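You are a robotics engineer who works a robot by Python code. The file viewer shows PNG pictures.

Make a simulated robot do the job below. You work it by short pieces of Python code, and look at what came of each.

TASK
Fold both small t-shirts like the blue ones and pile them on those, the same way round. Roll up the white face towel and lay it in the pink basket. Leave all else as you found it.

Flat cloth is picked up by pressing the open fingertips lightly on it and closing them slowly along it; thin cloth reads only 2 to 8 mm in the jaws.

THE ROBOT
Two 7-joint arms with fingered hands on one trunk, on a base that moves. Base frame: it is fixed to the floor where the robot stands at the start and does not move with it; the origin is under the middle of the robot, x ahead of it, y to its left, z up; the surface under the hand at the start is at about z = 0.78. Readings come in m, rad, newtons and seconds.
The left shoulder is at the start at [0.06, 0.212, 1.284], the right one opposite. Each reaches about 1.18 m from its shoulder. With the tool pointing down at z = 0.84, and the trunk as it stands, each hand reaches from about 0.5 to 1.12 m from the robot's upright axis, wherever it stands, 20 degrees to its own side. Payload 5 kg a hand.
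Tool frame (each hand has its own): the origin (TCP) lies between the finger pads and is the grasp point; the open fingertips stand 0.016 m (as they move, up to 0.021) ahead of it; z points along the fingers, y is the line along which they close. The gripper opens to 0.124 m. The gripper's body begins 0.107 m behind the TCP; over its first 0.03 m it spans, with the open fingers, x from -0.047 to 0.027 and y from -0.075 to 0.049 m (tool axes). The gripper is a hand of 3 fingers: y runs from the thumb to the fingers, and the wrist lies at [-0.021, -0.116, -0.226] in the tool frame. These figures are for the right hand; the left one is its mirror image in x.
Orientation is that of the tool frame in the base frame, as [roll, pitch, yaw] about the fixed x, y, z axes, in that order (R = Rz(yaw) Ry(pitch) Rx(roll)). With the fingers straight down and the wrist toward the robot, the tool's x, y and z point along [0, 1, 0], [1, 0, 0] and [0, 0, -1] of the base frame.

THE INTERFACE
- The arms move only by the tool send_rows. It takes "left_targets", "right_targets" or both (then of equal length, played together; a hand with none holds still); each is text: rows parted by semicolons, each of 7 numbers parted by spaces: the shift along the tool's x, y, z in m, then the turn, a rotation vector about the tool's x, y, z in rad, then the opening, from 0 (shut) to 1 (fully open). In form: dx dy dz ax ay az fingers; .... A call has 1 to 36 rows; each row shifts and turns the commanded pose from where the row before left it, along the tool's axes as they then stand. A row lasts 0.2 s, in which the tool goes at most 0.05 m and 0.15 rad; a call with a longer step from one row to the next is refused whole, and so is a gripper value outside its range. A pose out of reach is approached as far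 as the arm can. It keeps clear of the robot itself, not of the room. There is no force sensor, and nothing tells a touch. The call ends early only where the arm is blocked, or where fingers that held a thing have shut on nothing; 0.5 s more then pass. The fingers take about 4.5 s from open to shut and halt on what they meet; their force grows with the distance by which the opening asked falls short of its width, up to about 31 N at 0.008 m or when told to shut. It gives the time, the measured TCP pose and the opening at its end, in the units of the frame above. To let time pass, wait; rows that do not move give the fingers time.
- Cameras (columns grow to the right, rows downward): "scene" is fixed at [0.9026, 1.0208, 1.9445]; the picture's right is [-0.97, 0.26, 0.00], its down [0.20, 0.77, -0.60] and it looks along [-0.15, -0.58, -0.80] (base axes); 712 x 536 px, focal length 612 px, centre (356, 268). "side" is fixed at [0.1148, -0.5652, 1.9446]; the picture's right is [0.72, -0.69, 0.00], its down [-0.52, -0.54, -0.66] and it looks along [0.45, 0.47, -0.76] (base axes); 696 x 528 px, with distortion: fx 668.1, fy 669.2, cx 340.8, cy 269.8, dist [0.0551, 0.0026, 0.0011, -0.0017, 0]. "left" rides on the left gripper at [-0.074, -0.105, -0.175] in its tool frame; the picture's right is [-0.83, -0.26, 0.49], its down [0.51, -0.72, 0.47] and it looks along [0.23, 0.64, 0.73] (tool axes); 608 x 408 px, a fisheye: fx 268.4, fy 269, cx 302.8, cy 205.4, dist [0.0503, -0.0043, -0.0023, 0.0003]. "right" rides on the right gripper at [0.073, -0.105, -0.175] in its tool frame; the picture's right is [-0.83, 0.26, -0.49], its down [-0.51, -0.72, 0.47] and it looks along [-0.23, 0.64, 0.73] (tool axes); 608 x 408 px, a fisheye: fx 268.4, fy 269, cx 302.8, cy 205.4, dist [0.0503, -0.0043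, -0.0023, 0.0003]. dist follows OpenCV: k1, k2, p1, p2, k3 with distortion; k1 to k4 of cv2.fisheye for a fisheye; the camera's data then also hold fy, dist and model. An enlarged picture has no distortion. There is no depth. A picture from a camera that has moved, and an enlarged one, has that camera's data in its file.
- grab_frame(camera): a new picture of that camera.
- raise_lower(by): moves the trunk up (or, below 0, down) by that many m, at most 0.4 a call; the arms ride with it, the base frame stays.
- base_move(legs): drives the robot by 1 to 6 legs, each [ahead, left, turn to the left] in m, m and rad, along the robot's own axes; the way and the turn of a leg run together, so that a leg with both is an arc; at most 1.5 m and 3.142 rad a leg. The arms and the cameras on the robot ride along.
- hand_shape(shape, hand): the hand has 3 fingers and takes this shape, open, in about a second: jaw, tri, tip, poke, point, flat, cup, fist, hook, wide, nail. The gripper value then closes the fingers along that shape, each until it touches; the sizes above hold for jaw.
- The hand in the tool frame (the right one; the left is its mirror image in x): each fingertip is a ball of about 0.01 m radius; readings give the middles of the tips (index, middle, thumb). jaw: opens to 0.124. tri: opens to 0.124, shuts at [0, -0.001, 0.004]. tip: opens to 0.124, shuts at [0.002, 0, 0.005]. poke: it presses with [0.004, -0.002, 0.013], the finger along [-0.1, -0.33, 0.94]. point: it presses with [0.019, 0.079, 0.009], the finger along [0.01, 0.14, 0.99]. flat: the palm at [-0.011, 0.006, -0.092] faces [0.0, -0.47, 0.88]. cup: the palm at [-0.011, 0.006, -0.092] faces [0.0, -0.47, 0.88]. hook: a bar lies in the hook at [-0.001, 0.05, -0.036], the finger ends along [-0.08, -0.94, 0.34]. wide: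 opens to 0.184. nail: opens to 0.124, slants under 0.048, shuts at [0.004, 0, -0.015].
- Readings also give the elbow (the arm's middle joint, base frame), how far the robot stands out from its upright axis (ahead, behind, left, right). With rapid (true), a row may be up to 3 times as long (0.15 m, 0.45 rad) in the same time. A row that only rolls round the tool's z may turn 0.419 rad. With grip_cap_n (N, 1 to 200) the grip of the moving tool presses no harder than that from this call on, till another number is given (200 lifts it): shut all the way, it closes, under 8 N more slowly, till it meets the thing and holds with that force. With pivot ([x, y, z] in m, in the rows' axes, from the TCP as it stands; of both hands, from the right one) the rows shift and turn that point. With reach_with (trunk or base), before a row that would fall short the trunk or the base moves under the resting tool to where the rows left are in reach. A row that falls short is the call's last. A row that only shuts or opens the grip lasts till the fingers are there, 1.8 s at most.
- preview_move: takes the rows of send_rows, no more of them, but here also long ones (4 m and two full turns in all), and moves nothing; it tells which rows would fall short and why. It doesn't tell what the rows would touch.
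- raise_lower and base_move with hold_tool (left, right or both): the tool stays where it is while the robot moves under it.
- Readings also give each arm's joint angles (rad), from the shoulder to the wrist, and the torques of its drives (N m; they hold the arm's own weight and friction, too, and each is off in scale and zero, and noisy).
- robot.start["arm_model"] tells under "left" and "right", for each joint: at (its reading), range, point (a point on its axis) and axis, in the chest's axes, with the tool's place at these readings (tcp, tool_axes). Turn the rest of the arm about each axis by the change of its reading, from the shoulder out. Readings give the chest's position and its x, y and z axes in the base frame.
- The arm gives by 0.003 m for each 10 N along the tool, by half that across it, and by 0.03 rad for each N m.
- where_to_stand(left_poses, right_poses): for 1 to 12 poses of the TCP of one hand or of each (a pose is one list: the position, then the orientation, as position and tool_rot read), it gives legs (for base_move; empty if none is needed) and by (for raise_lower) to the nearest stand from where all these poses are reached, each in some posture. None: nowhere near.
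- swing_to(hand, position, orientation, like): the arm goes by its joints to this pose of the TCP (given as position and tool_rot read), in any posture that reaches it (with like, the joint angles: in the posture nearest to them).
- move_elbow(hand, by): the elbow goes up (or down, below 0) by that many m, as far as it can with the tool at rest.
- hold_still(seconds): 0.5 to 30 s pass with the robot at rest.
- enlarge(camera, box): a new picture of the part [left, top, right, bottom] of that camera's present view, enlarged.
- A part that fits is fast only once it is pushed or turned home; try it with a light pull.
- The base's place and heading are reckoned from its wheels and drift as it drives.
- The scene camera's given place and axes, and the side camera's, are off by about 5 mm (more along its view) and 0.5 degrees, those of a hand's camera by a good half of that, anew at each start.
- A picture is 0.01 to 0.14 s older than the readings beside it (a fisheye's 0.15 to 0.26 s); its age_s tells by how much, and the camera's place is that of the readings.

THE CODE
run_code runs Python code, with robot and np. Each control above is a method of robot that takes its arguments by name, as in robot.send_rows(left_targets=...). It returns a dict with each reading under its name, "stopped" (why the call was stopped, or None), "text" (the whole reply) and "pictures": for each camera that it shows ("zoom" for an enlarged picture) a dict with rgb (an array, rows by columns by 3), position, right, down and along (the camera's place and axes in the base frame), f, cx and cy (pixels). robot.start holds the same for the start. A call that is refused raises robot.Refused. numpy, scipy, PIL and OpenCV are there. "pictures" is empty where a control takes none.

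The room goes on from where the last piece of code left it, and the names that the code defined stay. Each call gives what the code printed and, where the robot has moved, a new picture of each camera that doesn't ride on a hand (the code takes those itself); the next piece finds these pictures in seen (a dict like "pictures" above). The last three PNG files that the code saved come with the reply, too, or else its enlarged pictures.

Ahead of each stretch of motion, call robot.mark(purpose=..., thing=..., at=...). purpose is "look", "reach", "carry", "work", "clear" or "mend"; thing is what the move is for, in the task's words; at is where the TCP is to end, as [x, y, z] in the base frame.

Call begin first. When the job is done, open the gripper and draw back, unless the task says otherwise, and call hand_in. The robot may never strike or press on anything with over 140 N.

Request:
begin()

```text
The code runs in /workdir/runs/start0.
time_s: 0.0
left_position: [0.754, 0.2661, 1.008]
left_tool_rot: [-3.135, 0.002, 1.571]
left_grip_width: 0.1237
left_shape: jaw
left_fingertips: [[-0.0086, 0.0711, 0.0036], [0.0159, 0.0709, 0.0047], [0.0005, -0.0713, 0.0023]]
left_joint angles: [0.972, 0.326, -0.091, 1.922, 0.328, -1.806, 0.199]
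left_joint torques: [35.36, 7.41, 4.68, 11.5, -0.32, 1.31, 0.35]
left_elbow: [0.3349, 0.3621, 0.9208]
right_position: [0.6469, -0.2454, 0.919]
right_tool_rot: [-3.136, -0.004, 1.574]
right_grip_width: 0.1237
right_shape: jaw
right_fingertips: [[0.0092, 0.0713, 0.0039], [-0.0171, 0.0722, 0.0054], [0.0003, -0.0715, 0.0016]]
right_joint angles: [0.663, 0.33, -0.07, 2.166, 0.286, -1.74, 0.243]
right_joint torques: [27.69, 7.63, 7.66, 15.3, 0.33, 0.96, 0.75]
right_elbow: [0.212, -0.3641, 0.8549]
trunk travel left (down, up): [-0.475, 0.089]
robot x, y, heading: [-0.0012, 0.0058, 0.004]
stands out: [0.85, 0.26, 0.44, 0.44]
chest position: [0.0415, 0.0002, 1.2919]
chest axes: [[0.9205, 0.0, -0.3907], [0.0, 1.0, 0.0], [0.3907, 0.0, 0.9205]]
at 0 s; pictures: scene, side
```

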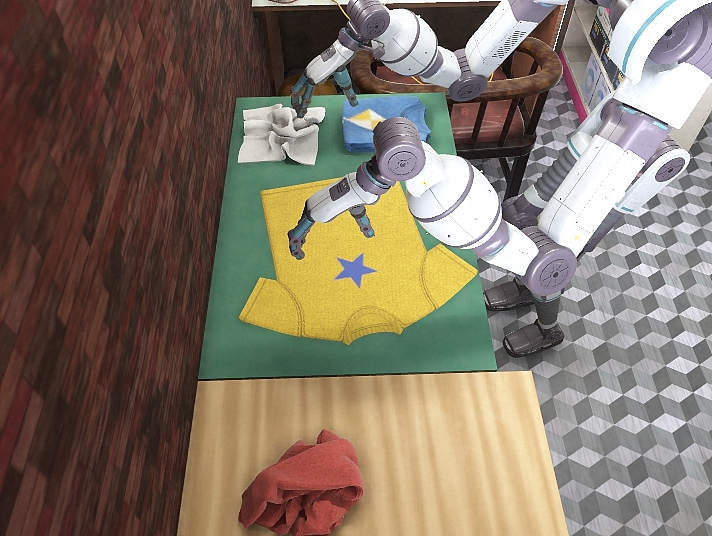

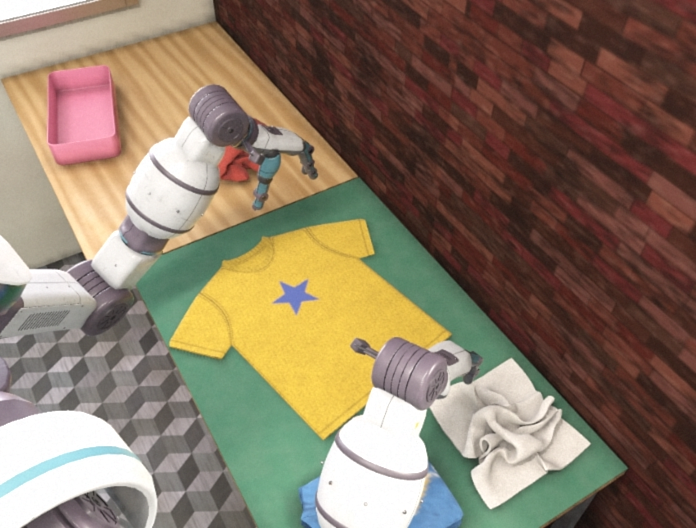

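```python
import numpy as np, cv2, json
from PIL import Image
print(robot.start.keys())
for k,v in robot.start['pictures'].items():
    print(k, {a:(b if a!='rgb' else b.shape) for a,b in v.items()})
print(robot.start['arm_model'])
r=robot.enlarge(camera='scene', box=[320,70,470,180])
print(r['text'])
Image.fromarray(r['pictures']['zoom']['rgb']).save('z1.png')
for c in ['left','right']:
    r=robot.grab_frame(camera=c)
    print({a:(b if a!='rgb' else b.shape) for a,b in r['pictures'][c].items()})
    Image.fromarray(r['pictures'][c]['rgb']).resize((1216,816),Image.LANCZOS).save(c+'.png')
```

```text
dict_keys(['stopped', 'text', 'time_s', 'left_position', 'left_tool_rot', 'left_grip_width', 'left_shape', 'left_fingertips', 'left_joint angles', 'left_joint torques', 'left_elbow', 'right_position', 'right_tool_rot', 'right_grip_width', 'right_shape', 'right_fingertips', 'right_joint angles', 'right_joint torques', 'right_elbow', 'trunk travel left (down, up)', 'robot x, y, heading', 'stands out', 'chest position', 'chest axes', 'pictures', 'arm_model'])
scene {'position': array([0.9026, 1.0208, 1.9445]), 'right': array([-0.9665,  0.2567,  0.    ]), 'down': array([ 0.2049,  0.7715, -0.6023]), 'along': array([-0.1546, -0.5821, -0.7982]), 'f': 611.6, 'cx': 356.0, 'cy': 268.0, 'age_s': 0.118, 'rgb': (536, 712, 3)}
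right {'position': array([ 0.5435, -0.1734,  1.0951]), 'right': array([ 0.2674, -0.8311,  0.4875]), 'down': array([-0.7225, -0.5078, -0.4693]), 'along': array([ 0.6376, -0.2267, -0.7362]), 'f': 268.4, 'cx': 302.8, 'cy': 205.4, 'fy': 269.0, 'dist': array([ 0.0503, -0.0043, -0.0023,  0.0003]), 'model': 'fisheye', 'age_s': 0.229, 'rgb': (408, 608, 3)}
left {'position': array([0.6501, 0.1931, 1.1837]), 'right': array([-0.2649, -0.8308, -0.4895]), 'down': array([-0.7249,  0.5063, -0.467 ]), 'along': array([ 0.6359,  0.2312, -0.7364]), 'f': 268.4, 'cx': 302.8, 'cy': 205.4, 'fy': 269.0, 'dist': array([ 0.0503, -0.0043, -0.0023,  0.0003]), 'model': 'fisheye', 'age_s': 0.215, 'rgb': (408, 608, 3)}
side {'position': array([ 0.1148, -0.5652,  1.9446]), 'right': array([ 0.7201, -0.6939,  0.    ]), 'down': array([-0.5243, -0.5441, -0.655 ]), 'along': array([ 0.4545,  0.4717, -0.7556]), 'f': 668.1, 'cx': 340.8, 'cy': 269.8, 'fy': 669.2, 'dist': array([ 0.0551,  0.0026,  0.0011, -0.0017,  0.    ]), 'model': 'radial', 'age_s': 0.132, 'rgb': (528, 696, 3)}
{'left': {'at': [0.9718, 0.32638, -0.09076, 1.92108, 0.3276, -1.80624, 0.19897], 'range': [[-1.15192, 2.96706], [-0.40143, 2.56563], [-2.56563, 2.56563], [0.03491, 2.51327], [-2.86234, 2.86234], [-2.00713, 2.00713], [-3.00197, 3.00197]], 'point': [[0.02, 0.1279, 0.0], [0.02, 0.2117, 0.0], [0.1323, 0.2577, -0.0767], [0.4153, 0.3621, -0.2266], [0.4886, 0.3449, -0.1017], [0.5731, 0.2876, 0.1807], [0.6206, 0.2876, 0.1528]], 'axis': [[0.0, -1.0, 0.0], [0.5638, 0.0, 0.8259], [-0.7823, -0.3207, 0.5341], [0.2126, -0.9433, -0.255], [-0.2814, 0.1908, -0.9404], [-0.0998, -0.9805, -0.169], [-0.8624, 0.0005, 0.5063]], 'slides': [False, False, False, False, False, False, False], 'tcp': [0.7667, 0.2661, 0.017], 'tool_axes': [[-0.0003, 1.0, -0.0014],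 [0.9233, 0.0008, 0.3841], [0.3841, -0.0012, -0.9233]]}, 'right': {'at': [0.66253, 0.32934, -0.07034, 2.16578, 0.28693, -1.74009, 0.24243], 'range': [[-1.15192, 2.96706], [-0.40143, 2.56563], [-2.56563, 2.56563], [0.03491, 2.51327], [-2.86234, 2.86234], [-2.00713, 2.00713], [-3.00197, 3.00197]], 'point': [[0.02, -0.128, 0.0], [0.02, -0.2117, 0.0], [0.1035, -0.2582, -0.1071], [0.3272, -0.3641, -0.3356], [0.4082, -0.339, -0.217], [0.5093, -0.268, 0.0567], [0.5567, -0.2677, 0.029]], 'axis': [[0.0, -1.0, 0.0], [-0.7885, 0.0, -0.615], [0.582, -0.3235, -0.7461], [-0.143, -0.9439, 0.2977], [0.3367, 0.2364, 0.9114], [0.1262, -0.9706, 0.2051], [0.863, 0.0055, -0.5052]], 'slides': [False, False, False, False, False, False, False], 'tcp': [0.7029, -0.2453, -0.1067], 'tool_axes': [[-0.0051, 1.0, 0.0021], [0.9228, 0.0039, 0.3852], [0.3852, 0.0039, -0.9228]]}}
4.75 times; it has an f, cx and cy of its own
{'position': array([0.6501, 0.1931, 1.1837]), 'right': array([-0.2649, -0.8308, -0.4895]), 'down': array([-0.7249,  0.5063, -0.467 ]), 'along': array([ 0.6359,  0.2312, -0.7364]), 'f': 268.4, 'cx': 302.8, 'cy': 205.4, 'fy': 269.0, 'dist': array([ 0.0503, -0.0043, -0.0023,  0.0003]), 'model': 'fisheye', 'age_s': 0.215, 'rgb': (408, 608, 3)}
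{'position': array([ 0.5435, -0.1734,  1.0951]), 'right': array([ 0.2674, -0.8311,  0.4875]), 'down': array([-0.7225, -0.5078, -0.4693]), 'along': array([ 0.6376, -0.2267, -0.7362]), 'f': 268.4, 'cx': 302.8, 'cy': 205.4, 'fy': 269.0, 'dist': array([ 0.0503, -0.0043, -0.0023,  0.0003]), 'model': 'fisheye', 'age_s': 0.229, 'rgb': (408, 608, 3)}
at 0 s; pictures: z1.png, left.png, right.png
```

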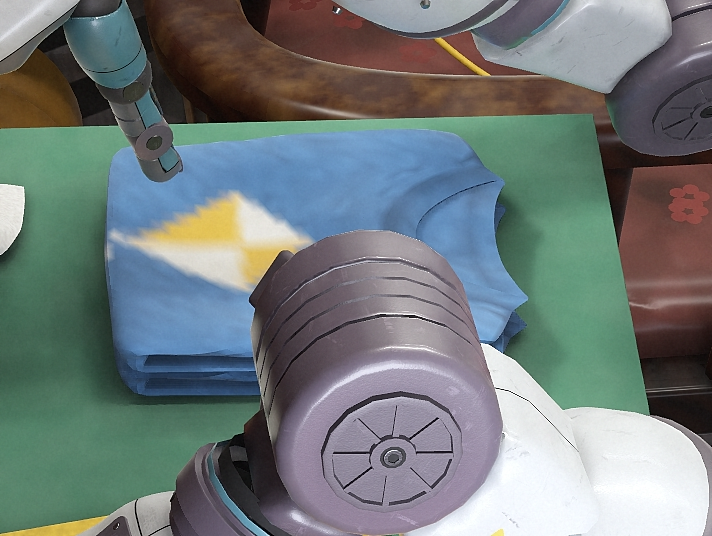

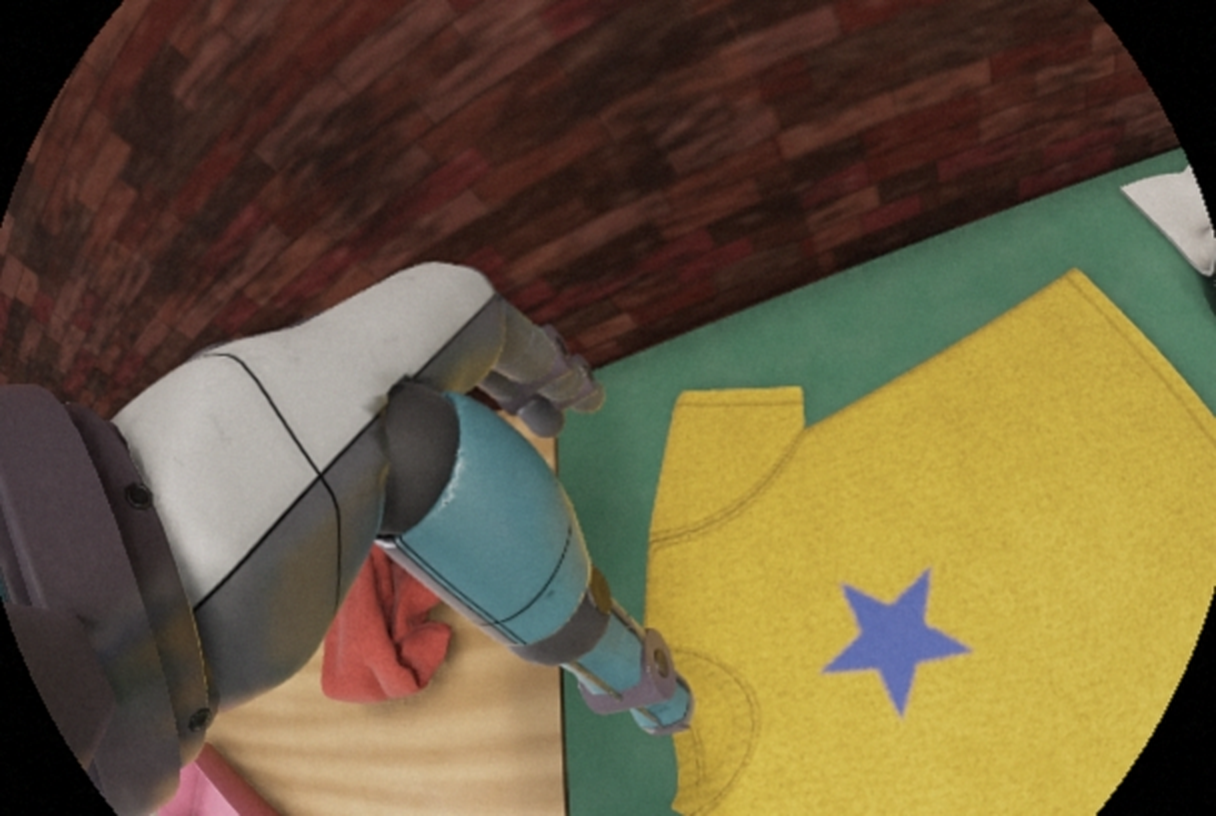

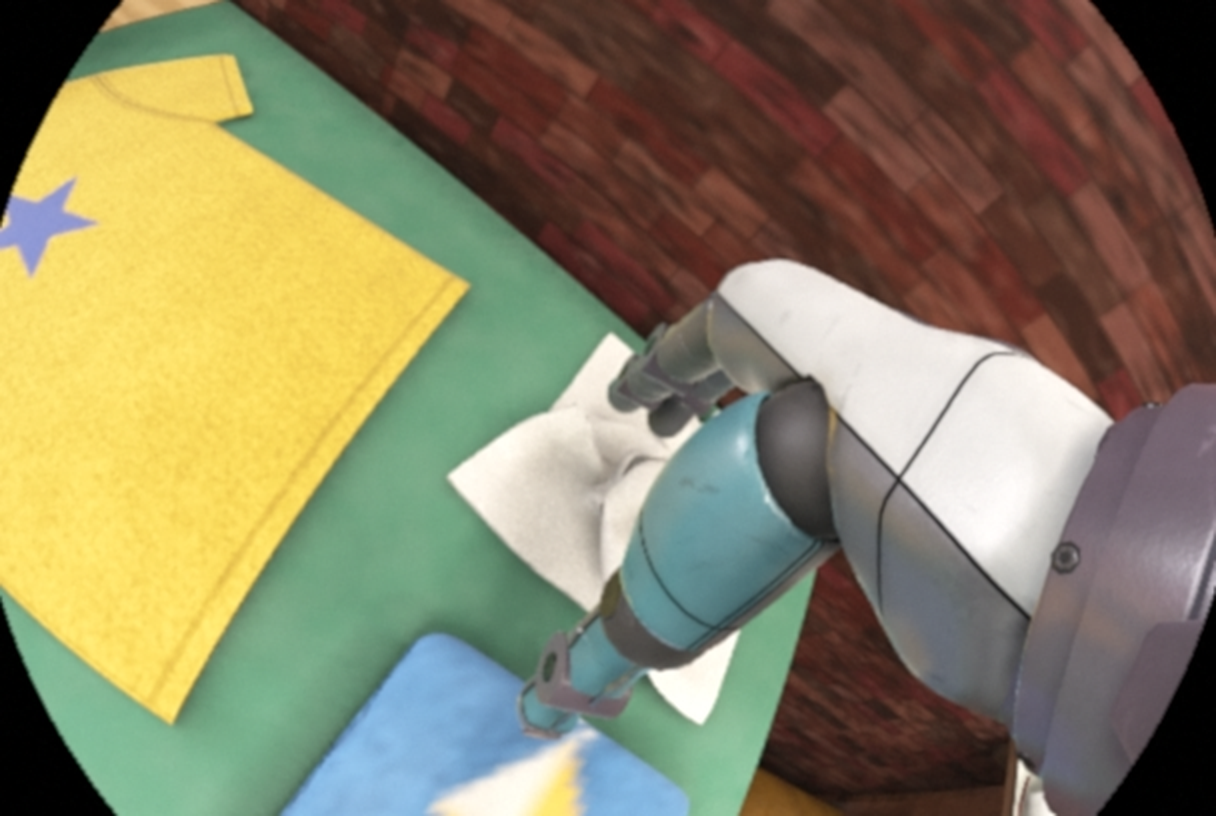

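```python
from scipy.spatial.transform import Rotation as Rot
def proj(pic,P):
    P=np.asarray(P,float); sh=P.shape[:-1]; P=P.reshape(-1,3)-pic['position']
    X=P@pic['right'];Y=P@pic['down'];Z=P@pic['along']
    f=pic['f'];fy=pic.get('fy',f);m=pic.get('model')
    if m=='fisheye':
        r=np.hypot(X,Y)+1e-12;th=np.arctan2(r,Z);k=pic['dist']
        td=th*(1+k[0]*th**2+k[1]*th**4+k[2]*th**6+k[3]*th**8)
        x=X/r*td;y=Y/r*td
        x=np.where(th>1.5,1e3,x)
    else:
        x=X/Z;y=Y/Z
        if m=='radial':
            k1,k2,p1,p2,k3=pic['dist'];r2=x*x+y*y;c=1+k1*r2+k2*r2**2+k3*r2**3
            x,y=x*c+2*p1*x*y+p2*(r2+2*x*x),y*c+p1*(r2+2*y*y)+2*p2*x*y
        x=np.where(Z<=0,1e3,x)
    return np.stack([x*f+pic['cx'],y*fy+pic['cy']],-1).reshape(*sh,2)
def ray(pic,uv):
    f=pic['f'];fy=pic.get('fy',f);m=pic.get('model')
    K=np.array([[f,0,pic['cx']],[0,fy,pic['cy']],[0,0,1]])
    p=np.array(uv,float).reshape(1,1,2)
    if m=='fisheye': x,y=cv2.fisheye.undistortPoints(p,K,np.array(pic['dist']))[0,0]
    elif m=='radial': x,y=cv2.undistortPoints(p,K,np.array(pic['dist']))[0,0]
    else: x,y=(uv[0]-pic['cx'])/f,(uv[1]-pic['cy'])/f
    d=x*pic['right']+y*pic['down']+pic['along'];return d/np.linalg.norm(d)
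def onz(pic,uv,z=0.78):
    d=ray(pic,uv);return pic['position']+d*(z-pic['position'][2])/d[2]
def tri(*obs):
    A=np.zeros((3,3));b=np.zeros(3)
    for pic,uv in obs:
        d=ray(pic,uv);M=np.eye(3)-np.outer(d,d);A+=M;b+=M@pic['position']
    p=np.linalg.solve(A,b)
    return p,[np.linalg.norm(np.cross(p-pic['position'],ray(pic,uv))) for pic,uv in obs]
def ortho(pic,xr,yr,z=0.78,s=1000,grid=0.1,name=None):
    # picture: up = +x, left = +y
    H=int((xr[1]-xr[0])*s);W=int((yr[1]-yr[0])*s)
    xs=xr[1]-np.arange(H)/s; ys=yr[1]-np.arange(W)/s
    X,Y=np.meshgrid(xs,ys,indexing='ij')
    uv=proj(pic,np.stack([X,Y,np.full_like(X,z)],-1)).astype(np.float32)
    im=cv2.remap(pic['rgb'],uv[...,0],uv[...,1],cv2.INTER_CUBIC)
    if grid:
        ov=im.copy()
        for x in np.arange(np.ceil(xr[0]/grid-1e-6)*grid,xr[1],grid):
            r=int(round((xr[1]-x)*s));cv2.line(ov,(0,r),(W,r),(255,255,255),1)
        for y in np.arange(np.ceil(yr[0]/grid-1e-6)*grid,yr[1],grid):
            c=int(round((yr[1]-y)*s));cv2.line(ov,(c,0),(c,H),(255,255,255),1)
        im=cv2.addWeighted(im,0.7,ov,0.3,0)
        for x in np.arange(np.ceil(xr[0]/grid-1e-6)*grid,xr[1],grid):
            r=int(round((xr[1]-x)*s));cv2.putText(im,'%.2f'%x,(2,r-2),0,0.4,(0,255,255),1)
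        for y in np.arange(np.ceil(yr[0]/grid-1e-6)*grid,yr[1],grid):
            c=int(round((yr[1]-y)*s));cv2.putText(im,'%.2f'%y,(c+2,12),0,0.4,(0,255,255),1)
    if name: Image.fromarray(im).save(name)
    return im
S0=robot.start['pictures']
ortho(S0['scene'],(0.2,1.15),(-0.65,1.0),s=800,name='o1.png')
ortho(S0['side'],(0.2,1.15),(-0.65,1.5),s=700,name='o2.png')
ortho(S0['right'],(0.2,1.15),(-0.65,0.6),s=800,name='o3.png');
```

```text
at 0 s; pictures: o1.png, o2.png, o3.png
```

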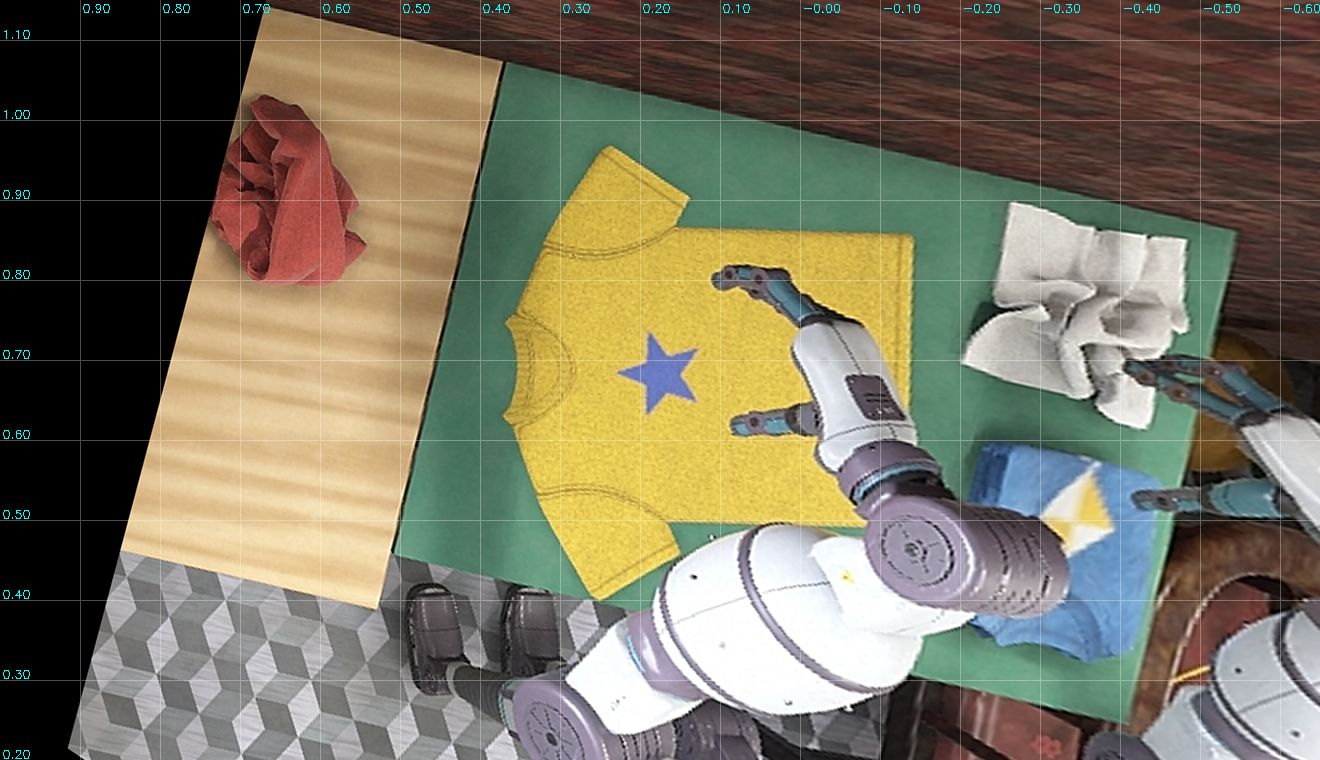

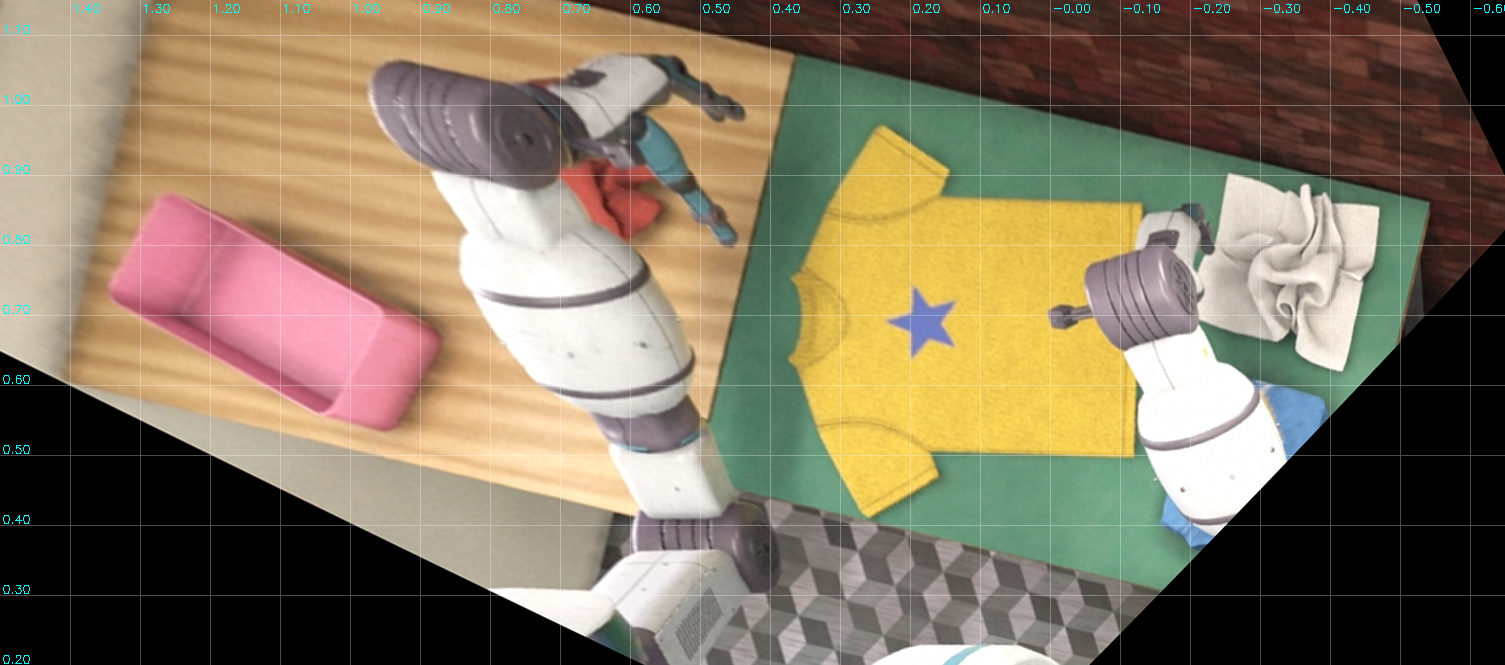

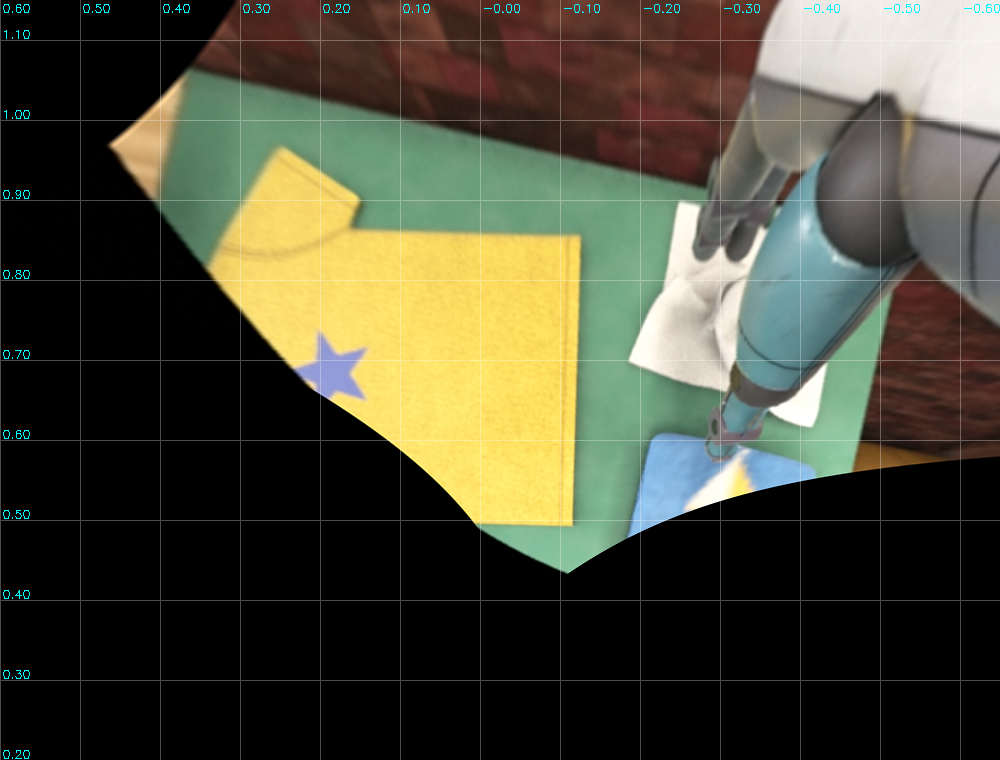

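```python
def zoom(cam,box,name=None,scale=1):
    r=robot.enlarge(camera=cam, box=[int(b) for b in box]); p=r['pictures']['zoom']
    if name:
        im=Image.fromarray(p['rgb'])
        if scale!=1: im=im.resize((int(im.width*scale),int(im.height*scale)),Image.LANCZOS)
        im.save(name)
    return p
Zb=zoom('scene',[335,85,445,168],'z1.png',1.6)
Zr=zoom('scene',[225,420,379,536],'z2.png',1.6)
Zc=zoom('scene',[315,275,435,365],'z3.png',1.4)
```

```text
at 0 s; pictures: z1.png, z2.png, z3.png
```

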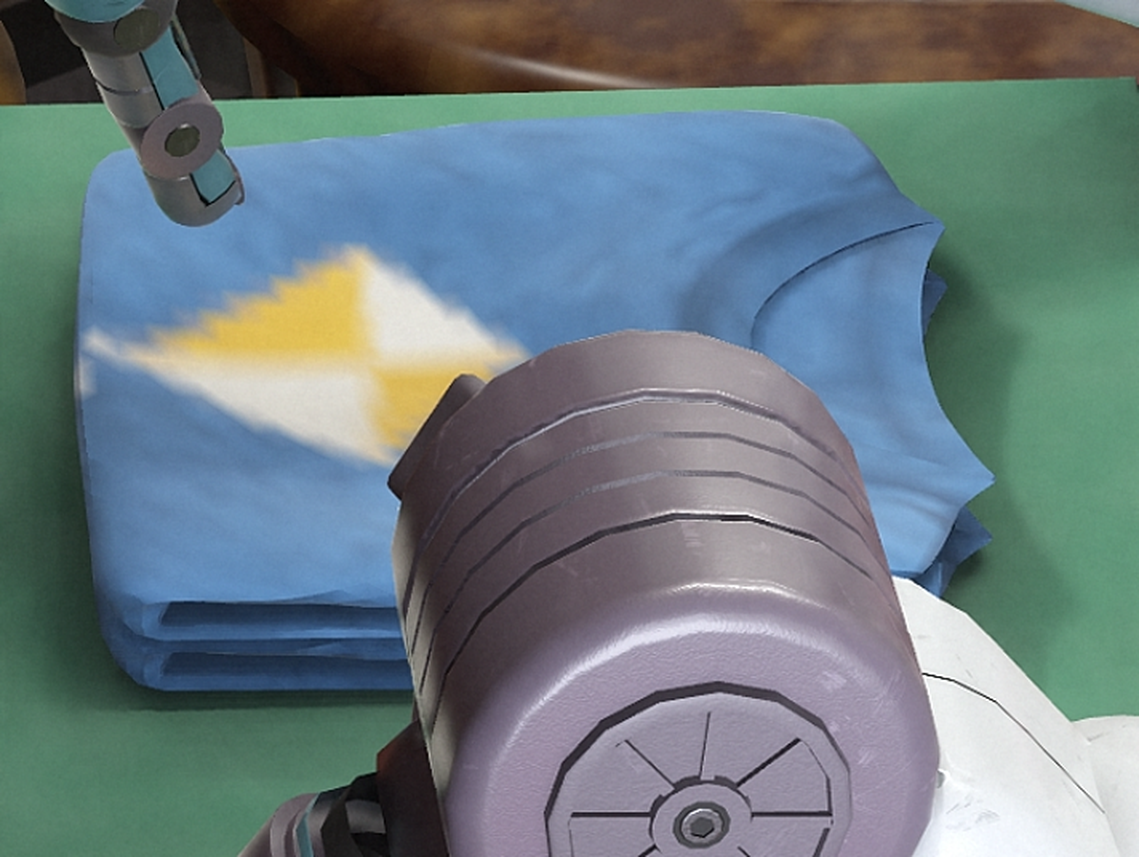

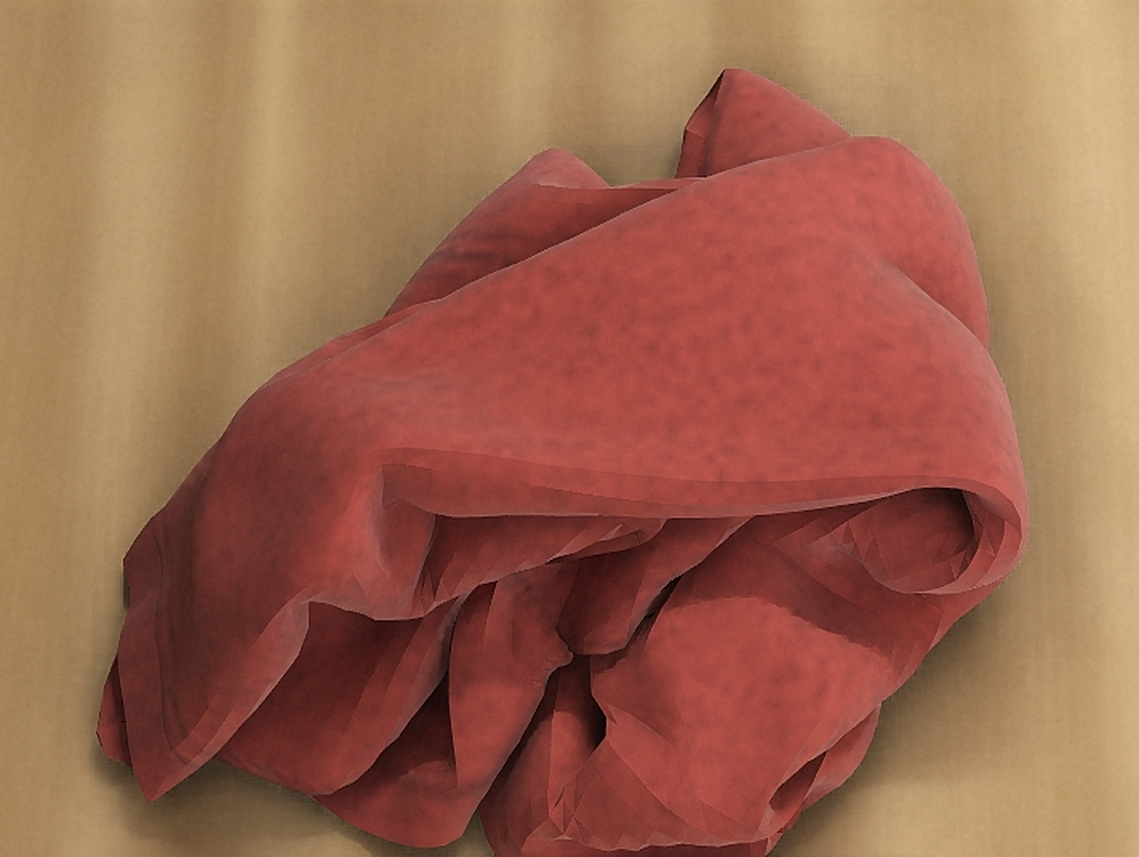

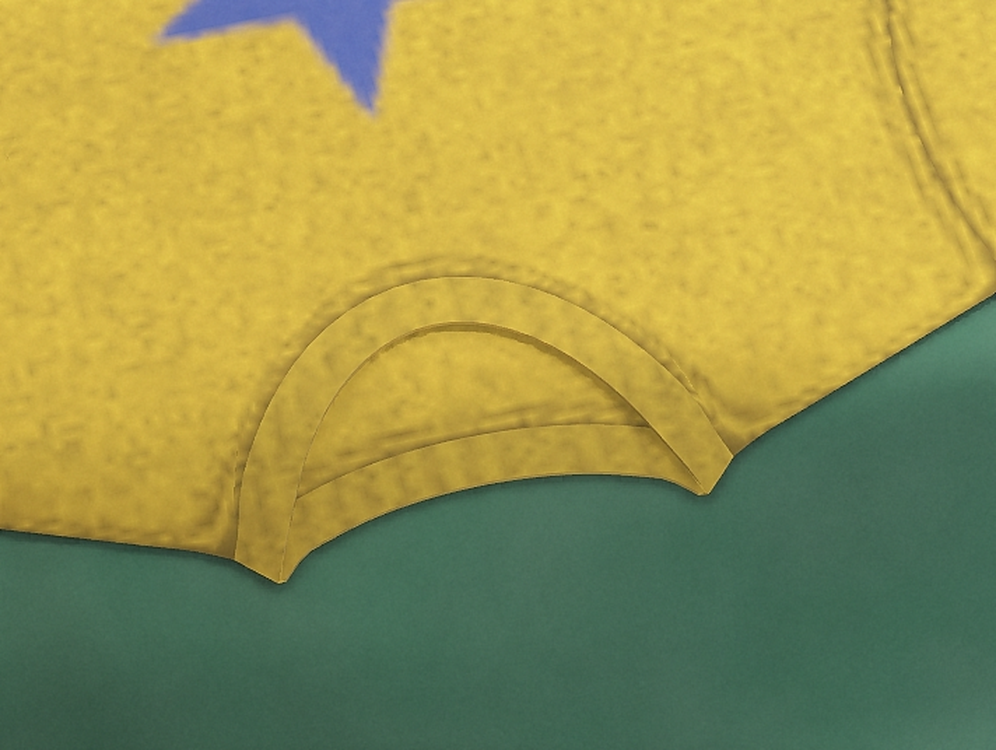

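```python
def starc(pic,guess=(0.683,0.178,0.78)):
    im=pic['rgb'].astype(float); uv=proj(pic,np.array(guess))
    m=(im[...,2]-im[...,0]>0)
    yy,xx=np.mgrid[:im.shape[0],:im.shape[1]]
    m&=np.hypot(xx-uv[0],yy-uv[1])<45
    return np.array([xx[m].mean(),yy[m].mean()])
obs=[(S0[c],starc(S0[c])) for c in ['scene','side','left']]
print(obs[0][1],obs[1][1],obs[2][1]); print(tri(*obs)); print(tri(*obs[:2]))
for o in obs: print(onz(*o))
# hem far corner
print(tri((S0['left'],(1075/2,268/2)),(S0['right'],(469/2,287/2)),(S0['scene'],(260.5,191))))
for uv in [(140,688),(400,690),(990,540)]:
    print('bottom',onz(Zb,np.array(uv)/1.6))
for z in (0.81,0.82,0.83):
  print(z,[onz(Zb,np.array(uv)/1.6,z).round(3) for uv in [(145,600),(95,165),(943,228),(994,480),(840,122),(355,245),(88,335)]])
print(tri((Zb,np.array((110,155))/1.6),(S0['right'],(690/2,803/2))))
print(tri((Zb,np.array((88,335))/1.6),(S0['right'],(590/2,728/2))))
Zs=zoom('side',[20,40,160,180],'z1.png',1.4)
Zt=zoom('side',[420,345,610,520],'z2.png',1.6)
Zt2=zoom('scene',[228,90,338,175],'z3.png',1.4)
```

```text
[355.2460733  266.03315881] [294.4317757  295.20747664] [446.64825737 319.20107239]
(array([0.68337591, 0.17691079, 0.79173023]), [np.float64(0.004212660198051152), np.float64(0.004037882907527762), np.float64(0.00579885383773928)])
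(array([0.6812032 , 0.17289759, 0.79165908]), [np.float64(0.0019480194249271536), np.float64(0.00194801942492721)])
[0.67728297 0.16541292 0.78      ]
[0.68881915 0.17968565 0.78      ]
[0.68732803 0.18161719 0.78      ]
(array([ 0.8535664 , -0.12822384,  0.78461272]), [np.float64(0.0016240412017396292), np.float64(0.004126302033120309), np.float64(0.004595826173115456)])
bottom [ 0.59316249 -0.22647056  0.78      ]
bottom [ 0.52563233 -0.20771887  0.78      ]
bottom [ 0.35215103 -0.22412065  0.78      ]
0.81 [array([ 0.591, -0.227,  0.81 ]), array([ 0.559, -0.408,  0.81 ]), array([ 0.336, -0.319,  0.81 ]), array([ 0.357, -0.215,  0.81 ]), array([ 0.349, -0.372,  0.81 ]), array([ 0.498, -0.355,  0.81 ]), array([ 0.579, -0.336,  0.81 ])]
0.82 [array([ 0.594, -0.216,  0.82 ]), array([ 0.562, -0.395,  0.82 ]), array([ 0.341, -0.308,  0.82 ]), array([ 0.362, -0.204,  0.82 ]), array([ 0.354, -0.359,  0.82 ]), array([ 0.501, -0.342,  0.82 ]), array([ 0.582, -0.324,  0.82 ])]
0.83 [array([ 0.597, -0.205,  0.83 ]), array([ 0.565, -0.382,  0.83 ]), array([ 0.346, -0.296,  0.83 ]), array([ 0.367, -0.193,  0.83 ]), array([ 0.359, -0.347,  0.83 ]), array([ 0.505, -0.33 ,  0.83 ]), array([ 0.585, -0.312,  0.83 ])]
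(array([ 0.55965869, -0.38161409,  0.83140143]), [np.float64(0.0019146148207473972), np.float64(0.0019146148207476077)])
(array([ 0.58410398, -0.30716343,  0.83234131]), [np.float64(0.002459021563048257), np.float64(0.002459021563048154)])
at 0 s; pictures: z1.png, z2.png, z3.png
```

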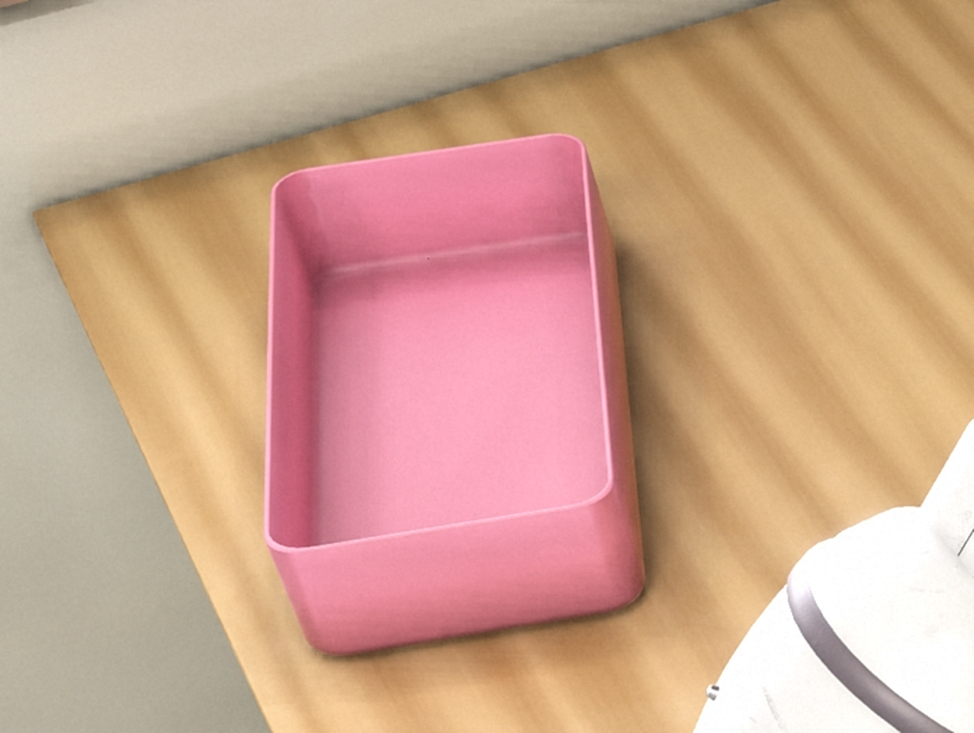

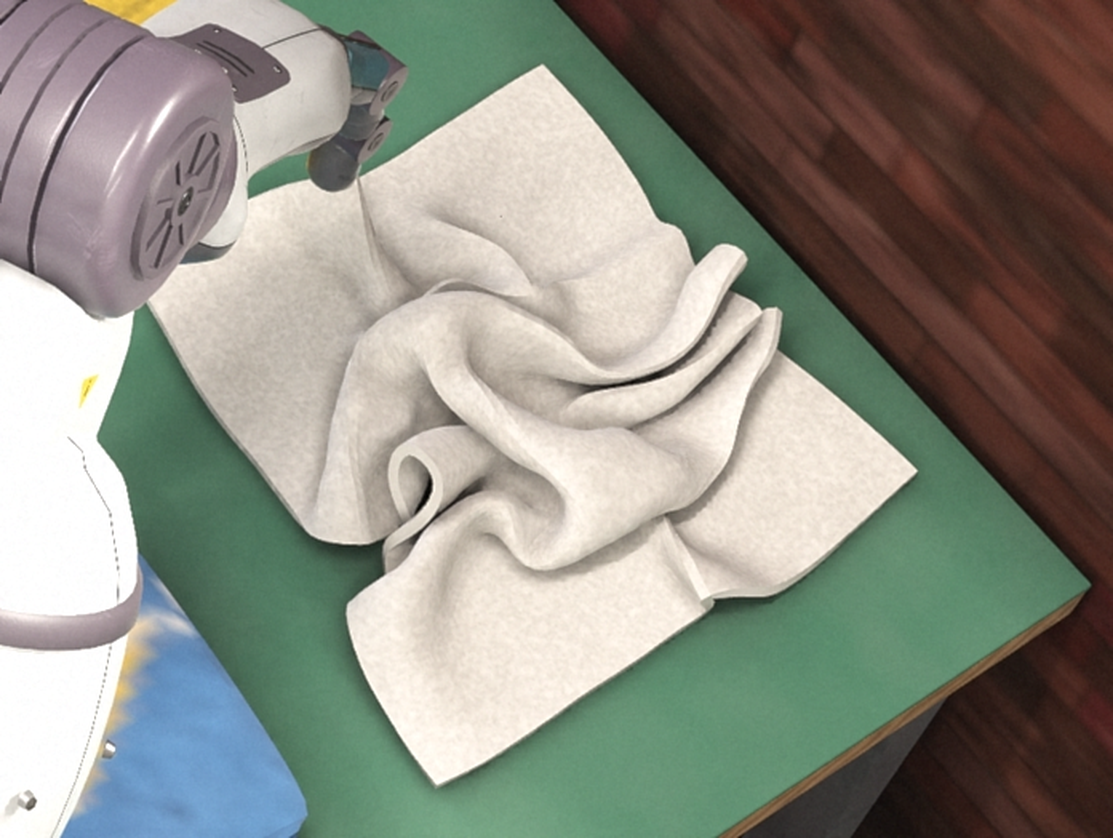

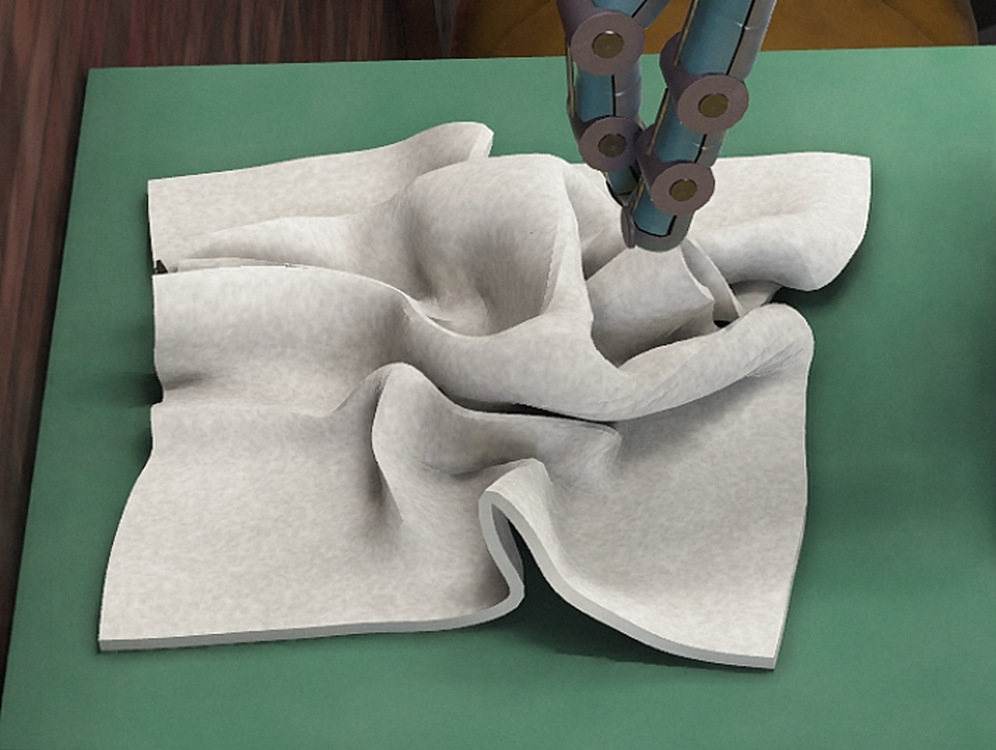

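```python
def zoom_at(cam,P,half,name=None,scale=1,pic=None):
    pic=pic or robot.grab_frame(camera=cam)['pictures'][cam]
    u,v=proj(pic,np.array(P,float)); H,W=pic['rgb'].shape[:2]
    hw=half; hh=half*H/W
    l=int(np.clip(u-hw,0,W-2*hw)); t=int(np.clip(v-hh,0,H-2*hh))
    return zoom(cam,[l,t,l+int(2*hw),t+int(2*hh)],name,scale)
feats={'hemF':(0.856,-0.127),'hemN':(0.496,-0.118),'cufFu':(0.967,0.243),'cufFl':(0.903,0.146),'cufNu':(0.408,0.258),'cufNl':(0.465,0.158),'colF':(0.751,0.369),'colN':(0.633,0.373),'starT':(0.688,0.232)}
tiles=[];ZZ={}
for c in ['scene','side','left','right']:
    row=[]
    for k,(x,y) in feats.items():
        P=(x,y,0.783);uv=proj(S0[c],np.array(P));H,W=S0[c]['rgb'].shape[:2]
        if not(0<uv[0]<W and 0<uv[1]<H): row.append(np.zeros((180,180,3),np.uint8));continue
        p=zoom_at(c,P,55,pic=S0[c]);ZZ[c,k]=p
        row.append(ortho(p,(x-0.03,x+0.03001),(y-0.03,y+0.03001),z=0.783,s=3000,grid=0)[:180,:180])
    tiles.append(np.hstack(row))
im=np.vstack(tiles)
for i in range(9):
    for j in range(4): cv2.drawMarker(im,(i*180+90,j*180+90),(255,0,0),0,8,1)
Image.fromarray(im).save('f.png')
print({a:(b if a!='rgb' else b.shape) for a,b in ZZ['left','hemF'].items()})
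```

```text
{'position': array([0.6501, 0.1931, 1.1837]), 'right': array([-0.2649, -0.8308, -0.4895]), 'down': array([-0.7249,  0.5063, -0.467 ]), 'along': array([ 0.6359,  0.2312, -0.7364]), 'f': 586.5, 'cx': -449.4, 'cy': 546.7, 'age_s': 0.215, 'rgb': (608, 608, 3)}
at 0 s; pictures: f.png
```

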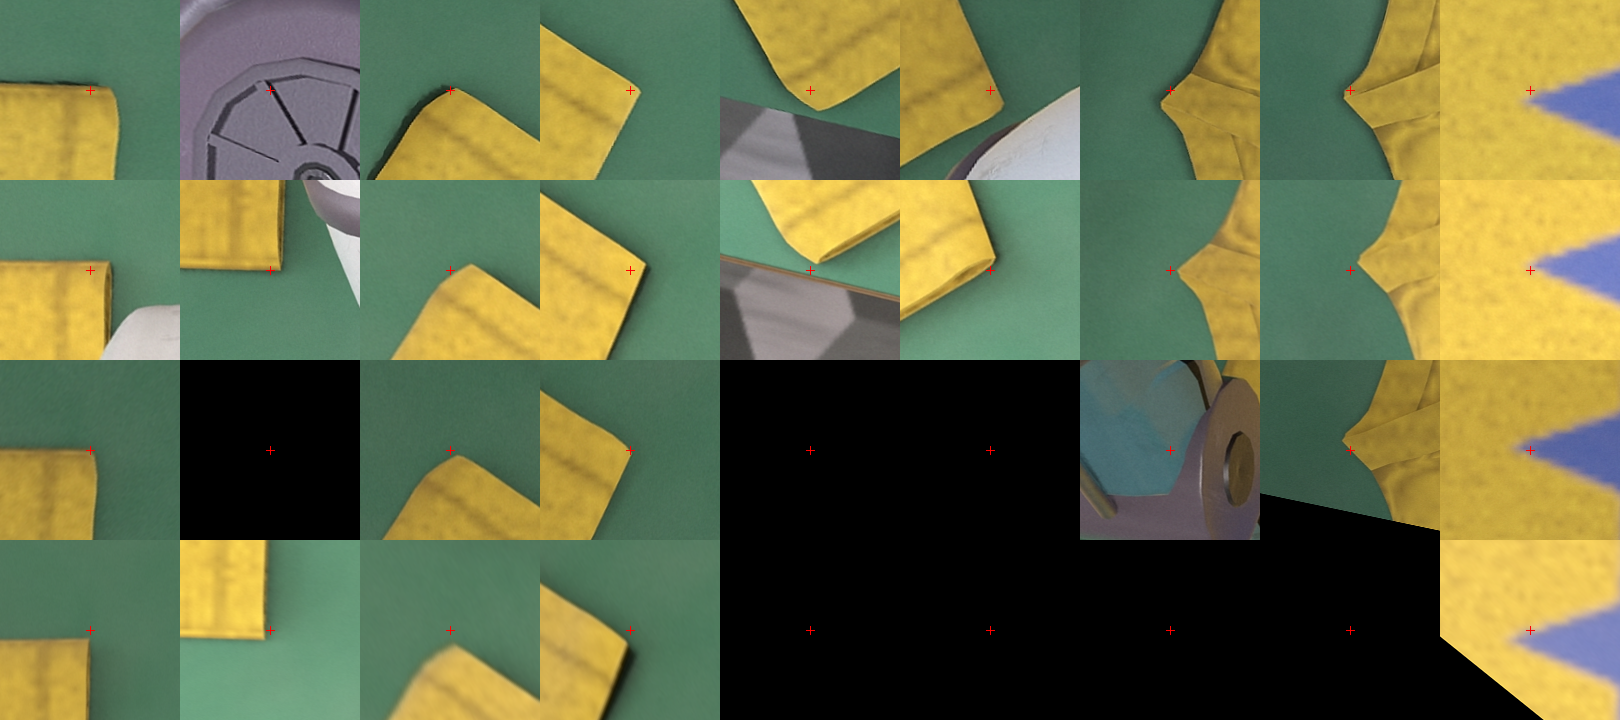

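```python
from scipy.optimize import least_squares
picks={'scene':{'hemF':(114,89),'cufFu':(92,87),'cufFl':(100,92),'cufNu':(100,110),'cufNl':(104,103),'colF':(81,102),'colN':(84,97),'starT':(84,101)},
'side':{'hemF':(110,82),'hemN':(102,89),'cufFu':(111,84),'cufFl':(106,84),'cufNu':(98,83),'cufNl':(96,78),'colF':(98,91),'colN':(97,82),'starT':(90,87)},
'left':{'hemF':(94,90),'cufFu':(97,95),'cufFl':(92,90),'colN':(82,80),'starT':(74,88)},
'right':{'hemF':(90,99),'hemN':(85,98),'cufFu':(95,105),'cufFl':(88,101),'starT':(72,99)}}
cams=['scene','side','left','right'];fk_=list(feats)
def res(p):
    out=[];z=p[-1]
    for i,c in enumerate(cams):
        dp=p[6*i:6*i+3];dr=p[6*i+3:6*i+6]
        out+=list(dp/(0.004 if i<2 else 0.003))+list(dr/np.radians(0.35 if i<2 else 0.3))
        for k,(a,b) in picks[c].items():
            P=np.array([feats[k][0]-(b-90)/3000,feats[k][1]-(a-90)/3000,0.783])
            d=Rot.from_rotvec(dr).apply(P-S0[c]['position']);o=S0[c]['position']+dp
            Q=o+d*(z-o[2])/d[2];j=fk_.index(k)
            out+=list((Q[:2]-p[24+2*j:26+2*j])/0.001)
    out.append((z-0.784)/0.004)
    return np.array(out)
p0=np.r_[np.zeros(24),np.array(list(feats.values())).ravel(),0.783]
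so=least_squares(res,p0);print(so.cost,so.x[-1]);print(so.x[:24].reshape(4,6).round(4))
YF={k:so.x[24+2*j:26+2*j] for j,k in enumerate(fk_)};print({k:v.round(4) for k,v in YF.items()})
CORR={c:(so.x[6*i:6*i+3],Rot.from_rotvec(so.x[6*i+3:6*i+6])) for i,c in enumerate(cams[:2])}
def fix(pic,cam):
    if cam not in CORR or pic.get('fixed'): return pic
    q=dict(pic);dp,R=CORR[cam];q['position']=pic['position']+dp
    for k in('right','down','along'):q[k]=R.apply(pic[k])
    q['fixed']=True;return q
def grab(cam): return fix(robot.grab_frame(camera=cam)['pictures'][cam],cam)
def zoom(cam,box,name=None,scale=1):
    r=robot.enlarge(camera=cam, box=[int(b) for b in box]); p=fix(r['pictures']['zoom'],cam)
    if name:
        im=Image.fromarray(p['rgb'])
        if scale!=1: im=im.resize((int(im.width*scale),int(im.height*scale)),Image.LANCZOS)
        im.save(name)
    return p
sc=grab('scene');sd=grab('side')
for n,uv in dict(farL=(198,379),nearL=(497,371),nearR=(445,93),farR=(236,98),woodNear=(532,372)).items(): print(n,onz(sc,uv).round(3), )
print(tri((sc,(198,380)),(sd,(358,177))),tri((sc,(236,98)),(sd,(627,468))))
print('wood',[onz(sd,uv).round(3) for uv in [(215,22),(2,78),(88,262)]])
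AM=robot.start['arm_model']
def fk(h,q,full=False):
    m=AM[h];R=np.eye(3);t=np.zeros(3);pts=[];axs=[]
    for i in range(7):
        a=R@np.array(m['axis'][i]);a/=np.linalg.norm(a);p=R@np.array(m['point'][i])+t
        pts.append(p);axs.append(a)
        th=q[i]-m['at'][i];K=np.array([[0,-a[2],a[1]],[a[2],0,-a[0]],[-a[1],a[0],0]])
        Ri=np.eye(3)+np.sin(th)*K+(1-np.cos(th))*K@K
        R=Ri@R;t=Ri@(t-p)+p
    P=R@np.array(m['tcp'])+t;RR=R@np.array(m['tool_axes']).T
    return (P,RR,np.array(pts),np.array(axs)) if full else (P,RR)
ST=robot.start
C=np.array(ST['chest axes']).T;c0=np.array(ST['chest position'])
for h in('left','right'):
    P,R=fk(h,ST[h+'_joint angles']);print(C@P+c0,Rot.from_matrix(C@R).as_euler('xyz'))
print(robot.preview_move(left_targets='0 0 0.05 0 0 0 1')['text'])
```

```text
7.027818082112712 0.7811938452428053
[[-0.001  -0.0015 -0.0032  0.0034 -0.0076 -0.0042]
 [-0.0018 -0.0018  0.0009  0.005  -0.0002  0.0011]
 [-0.0001  0.002   0.0024  0.0042 -0.0033  0.0022]
 [ 0.0017 -0.0001  0.0005  0.0002 -0.0038 -0.0021]]
{'hemF': array([ 0.8597, -0.1269]), 'hemN': array([ 0.496 , -0.1158]), 'cufFu': array([0.9715, 0.246 ]), 'cufFl': array([0.907 , 0.1492]), 'cufNu': array([0.4095, 0.2644]), 'cufNl': array([0.4682, 0.1639]), 'colF': array([0.7525, 0.3774]), 'colN': array([0.6368, 0.3815]), 'starT': array([0.69  , 0.2414])}
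farL [1.077 0.373 0.78 ]
nearL [0.468 0.52  0.78 ]
nearR [ 0.253 -0.382  0.78 ]
farR [ 0.864 -0.528  0.78 ]
woodNear [0.398 0.542 0.78 ]
(array([1.07655095, 0.3738318 , 0.77703708]), [np.float64(0.0010768351924071587), np.float64(0.0010768351924072246)]) (array([ 0.86350203, -0.53627506,  0.77388161]), [np.float64(5.181827313882629e-05), np.float64(5.181827313918114e-05)])
wood [array([1.281, 1.266, 0.78 ]), array([0.614, 1.435, 0.78 ]), array([0.411, 0.595, 0.78 ])]
[0.75387024 0.26573606 1.00845314] [-3.13557249e+00  1.59835955e-03  1.57061545e+00]
[ 0.64709882 -0.24573818  0.91953795] [-3.13672833e+00 -3.10203171e-03  1.57316445e+00]
every row is in reach
left fingertips at the last pose, as now bent (base frame): [[0.825, 0.257, 0.953], [0.825, 0.282, 0.952], [0.682, 0.266, 0.957]]
at 0 s; pictures: scene, side
```

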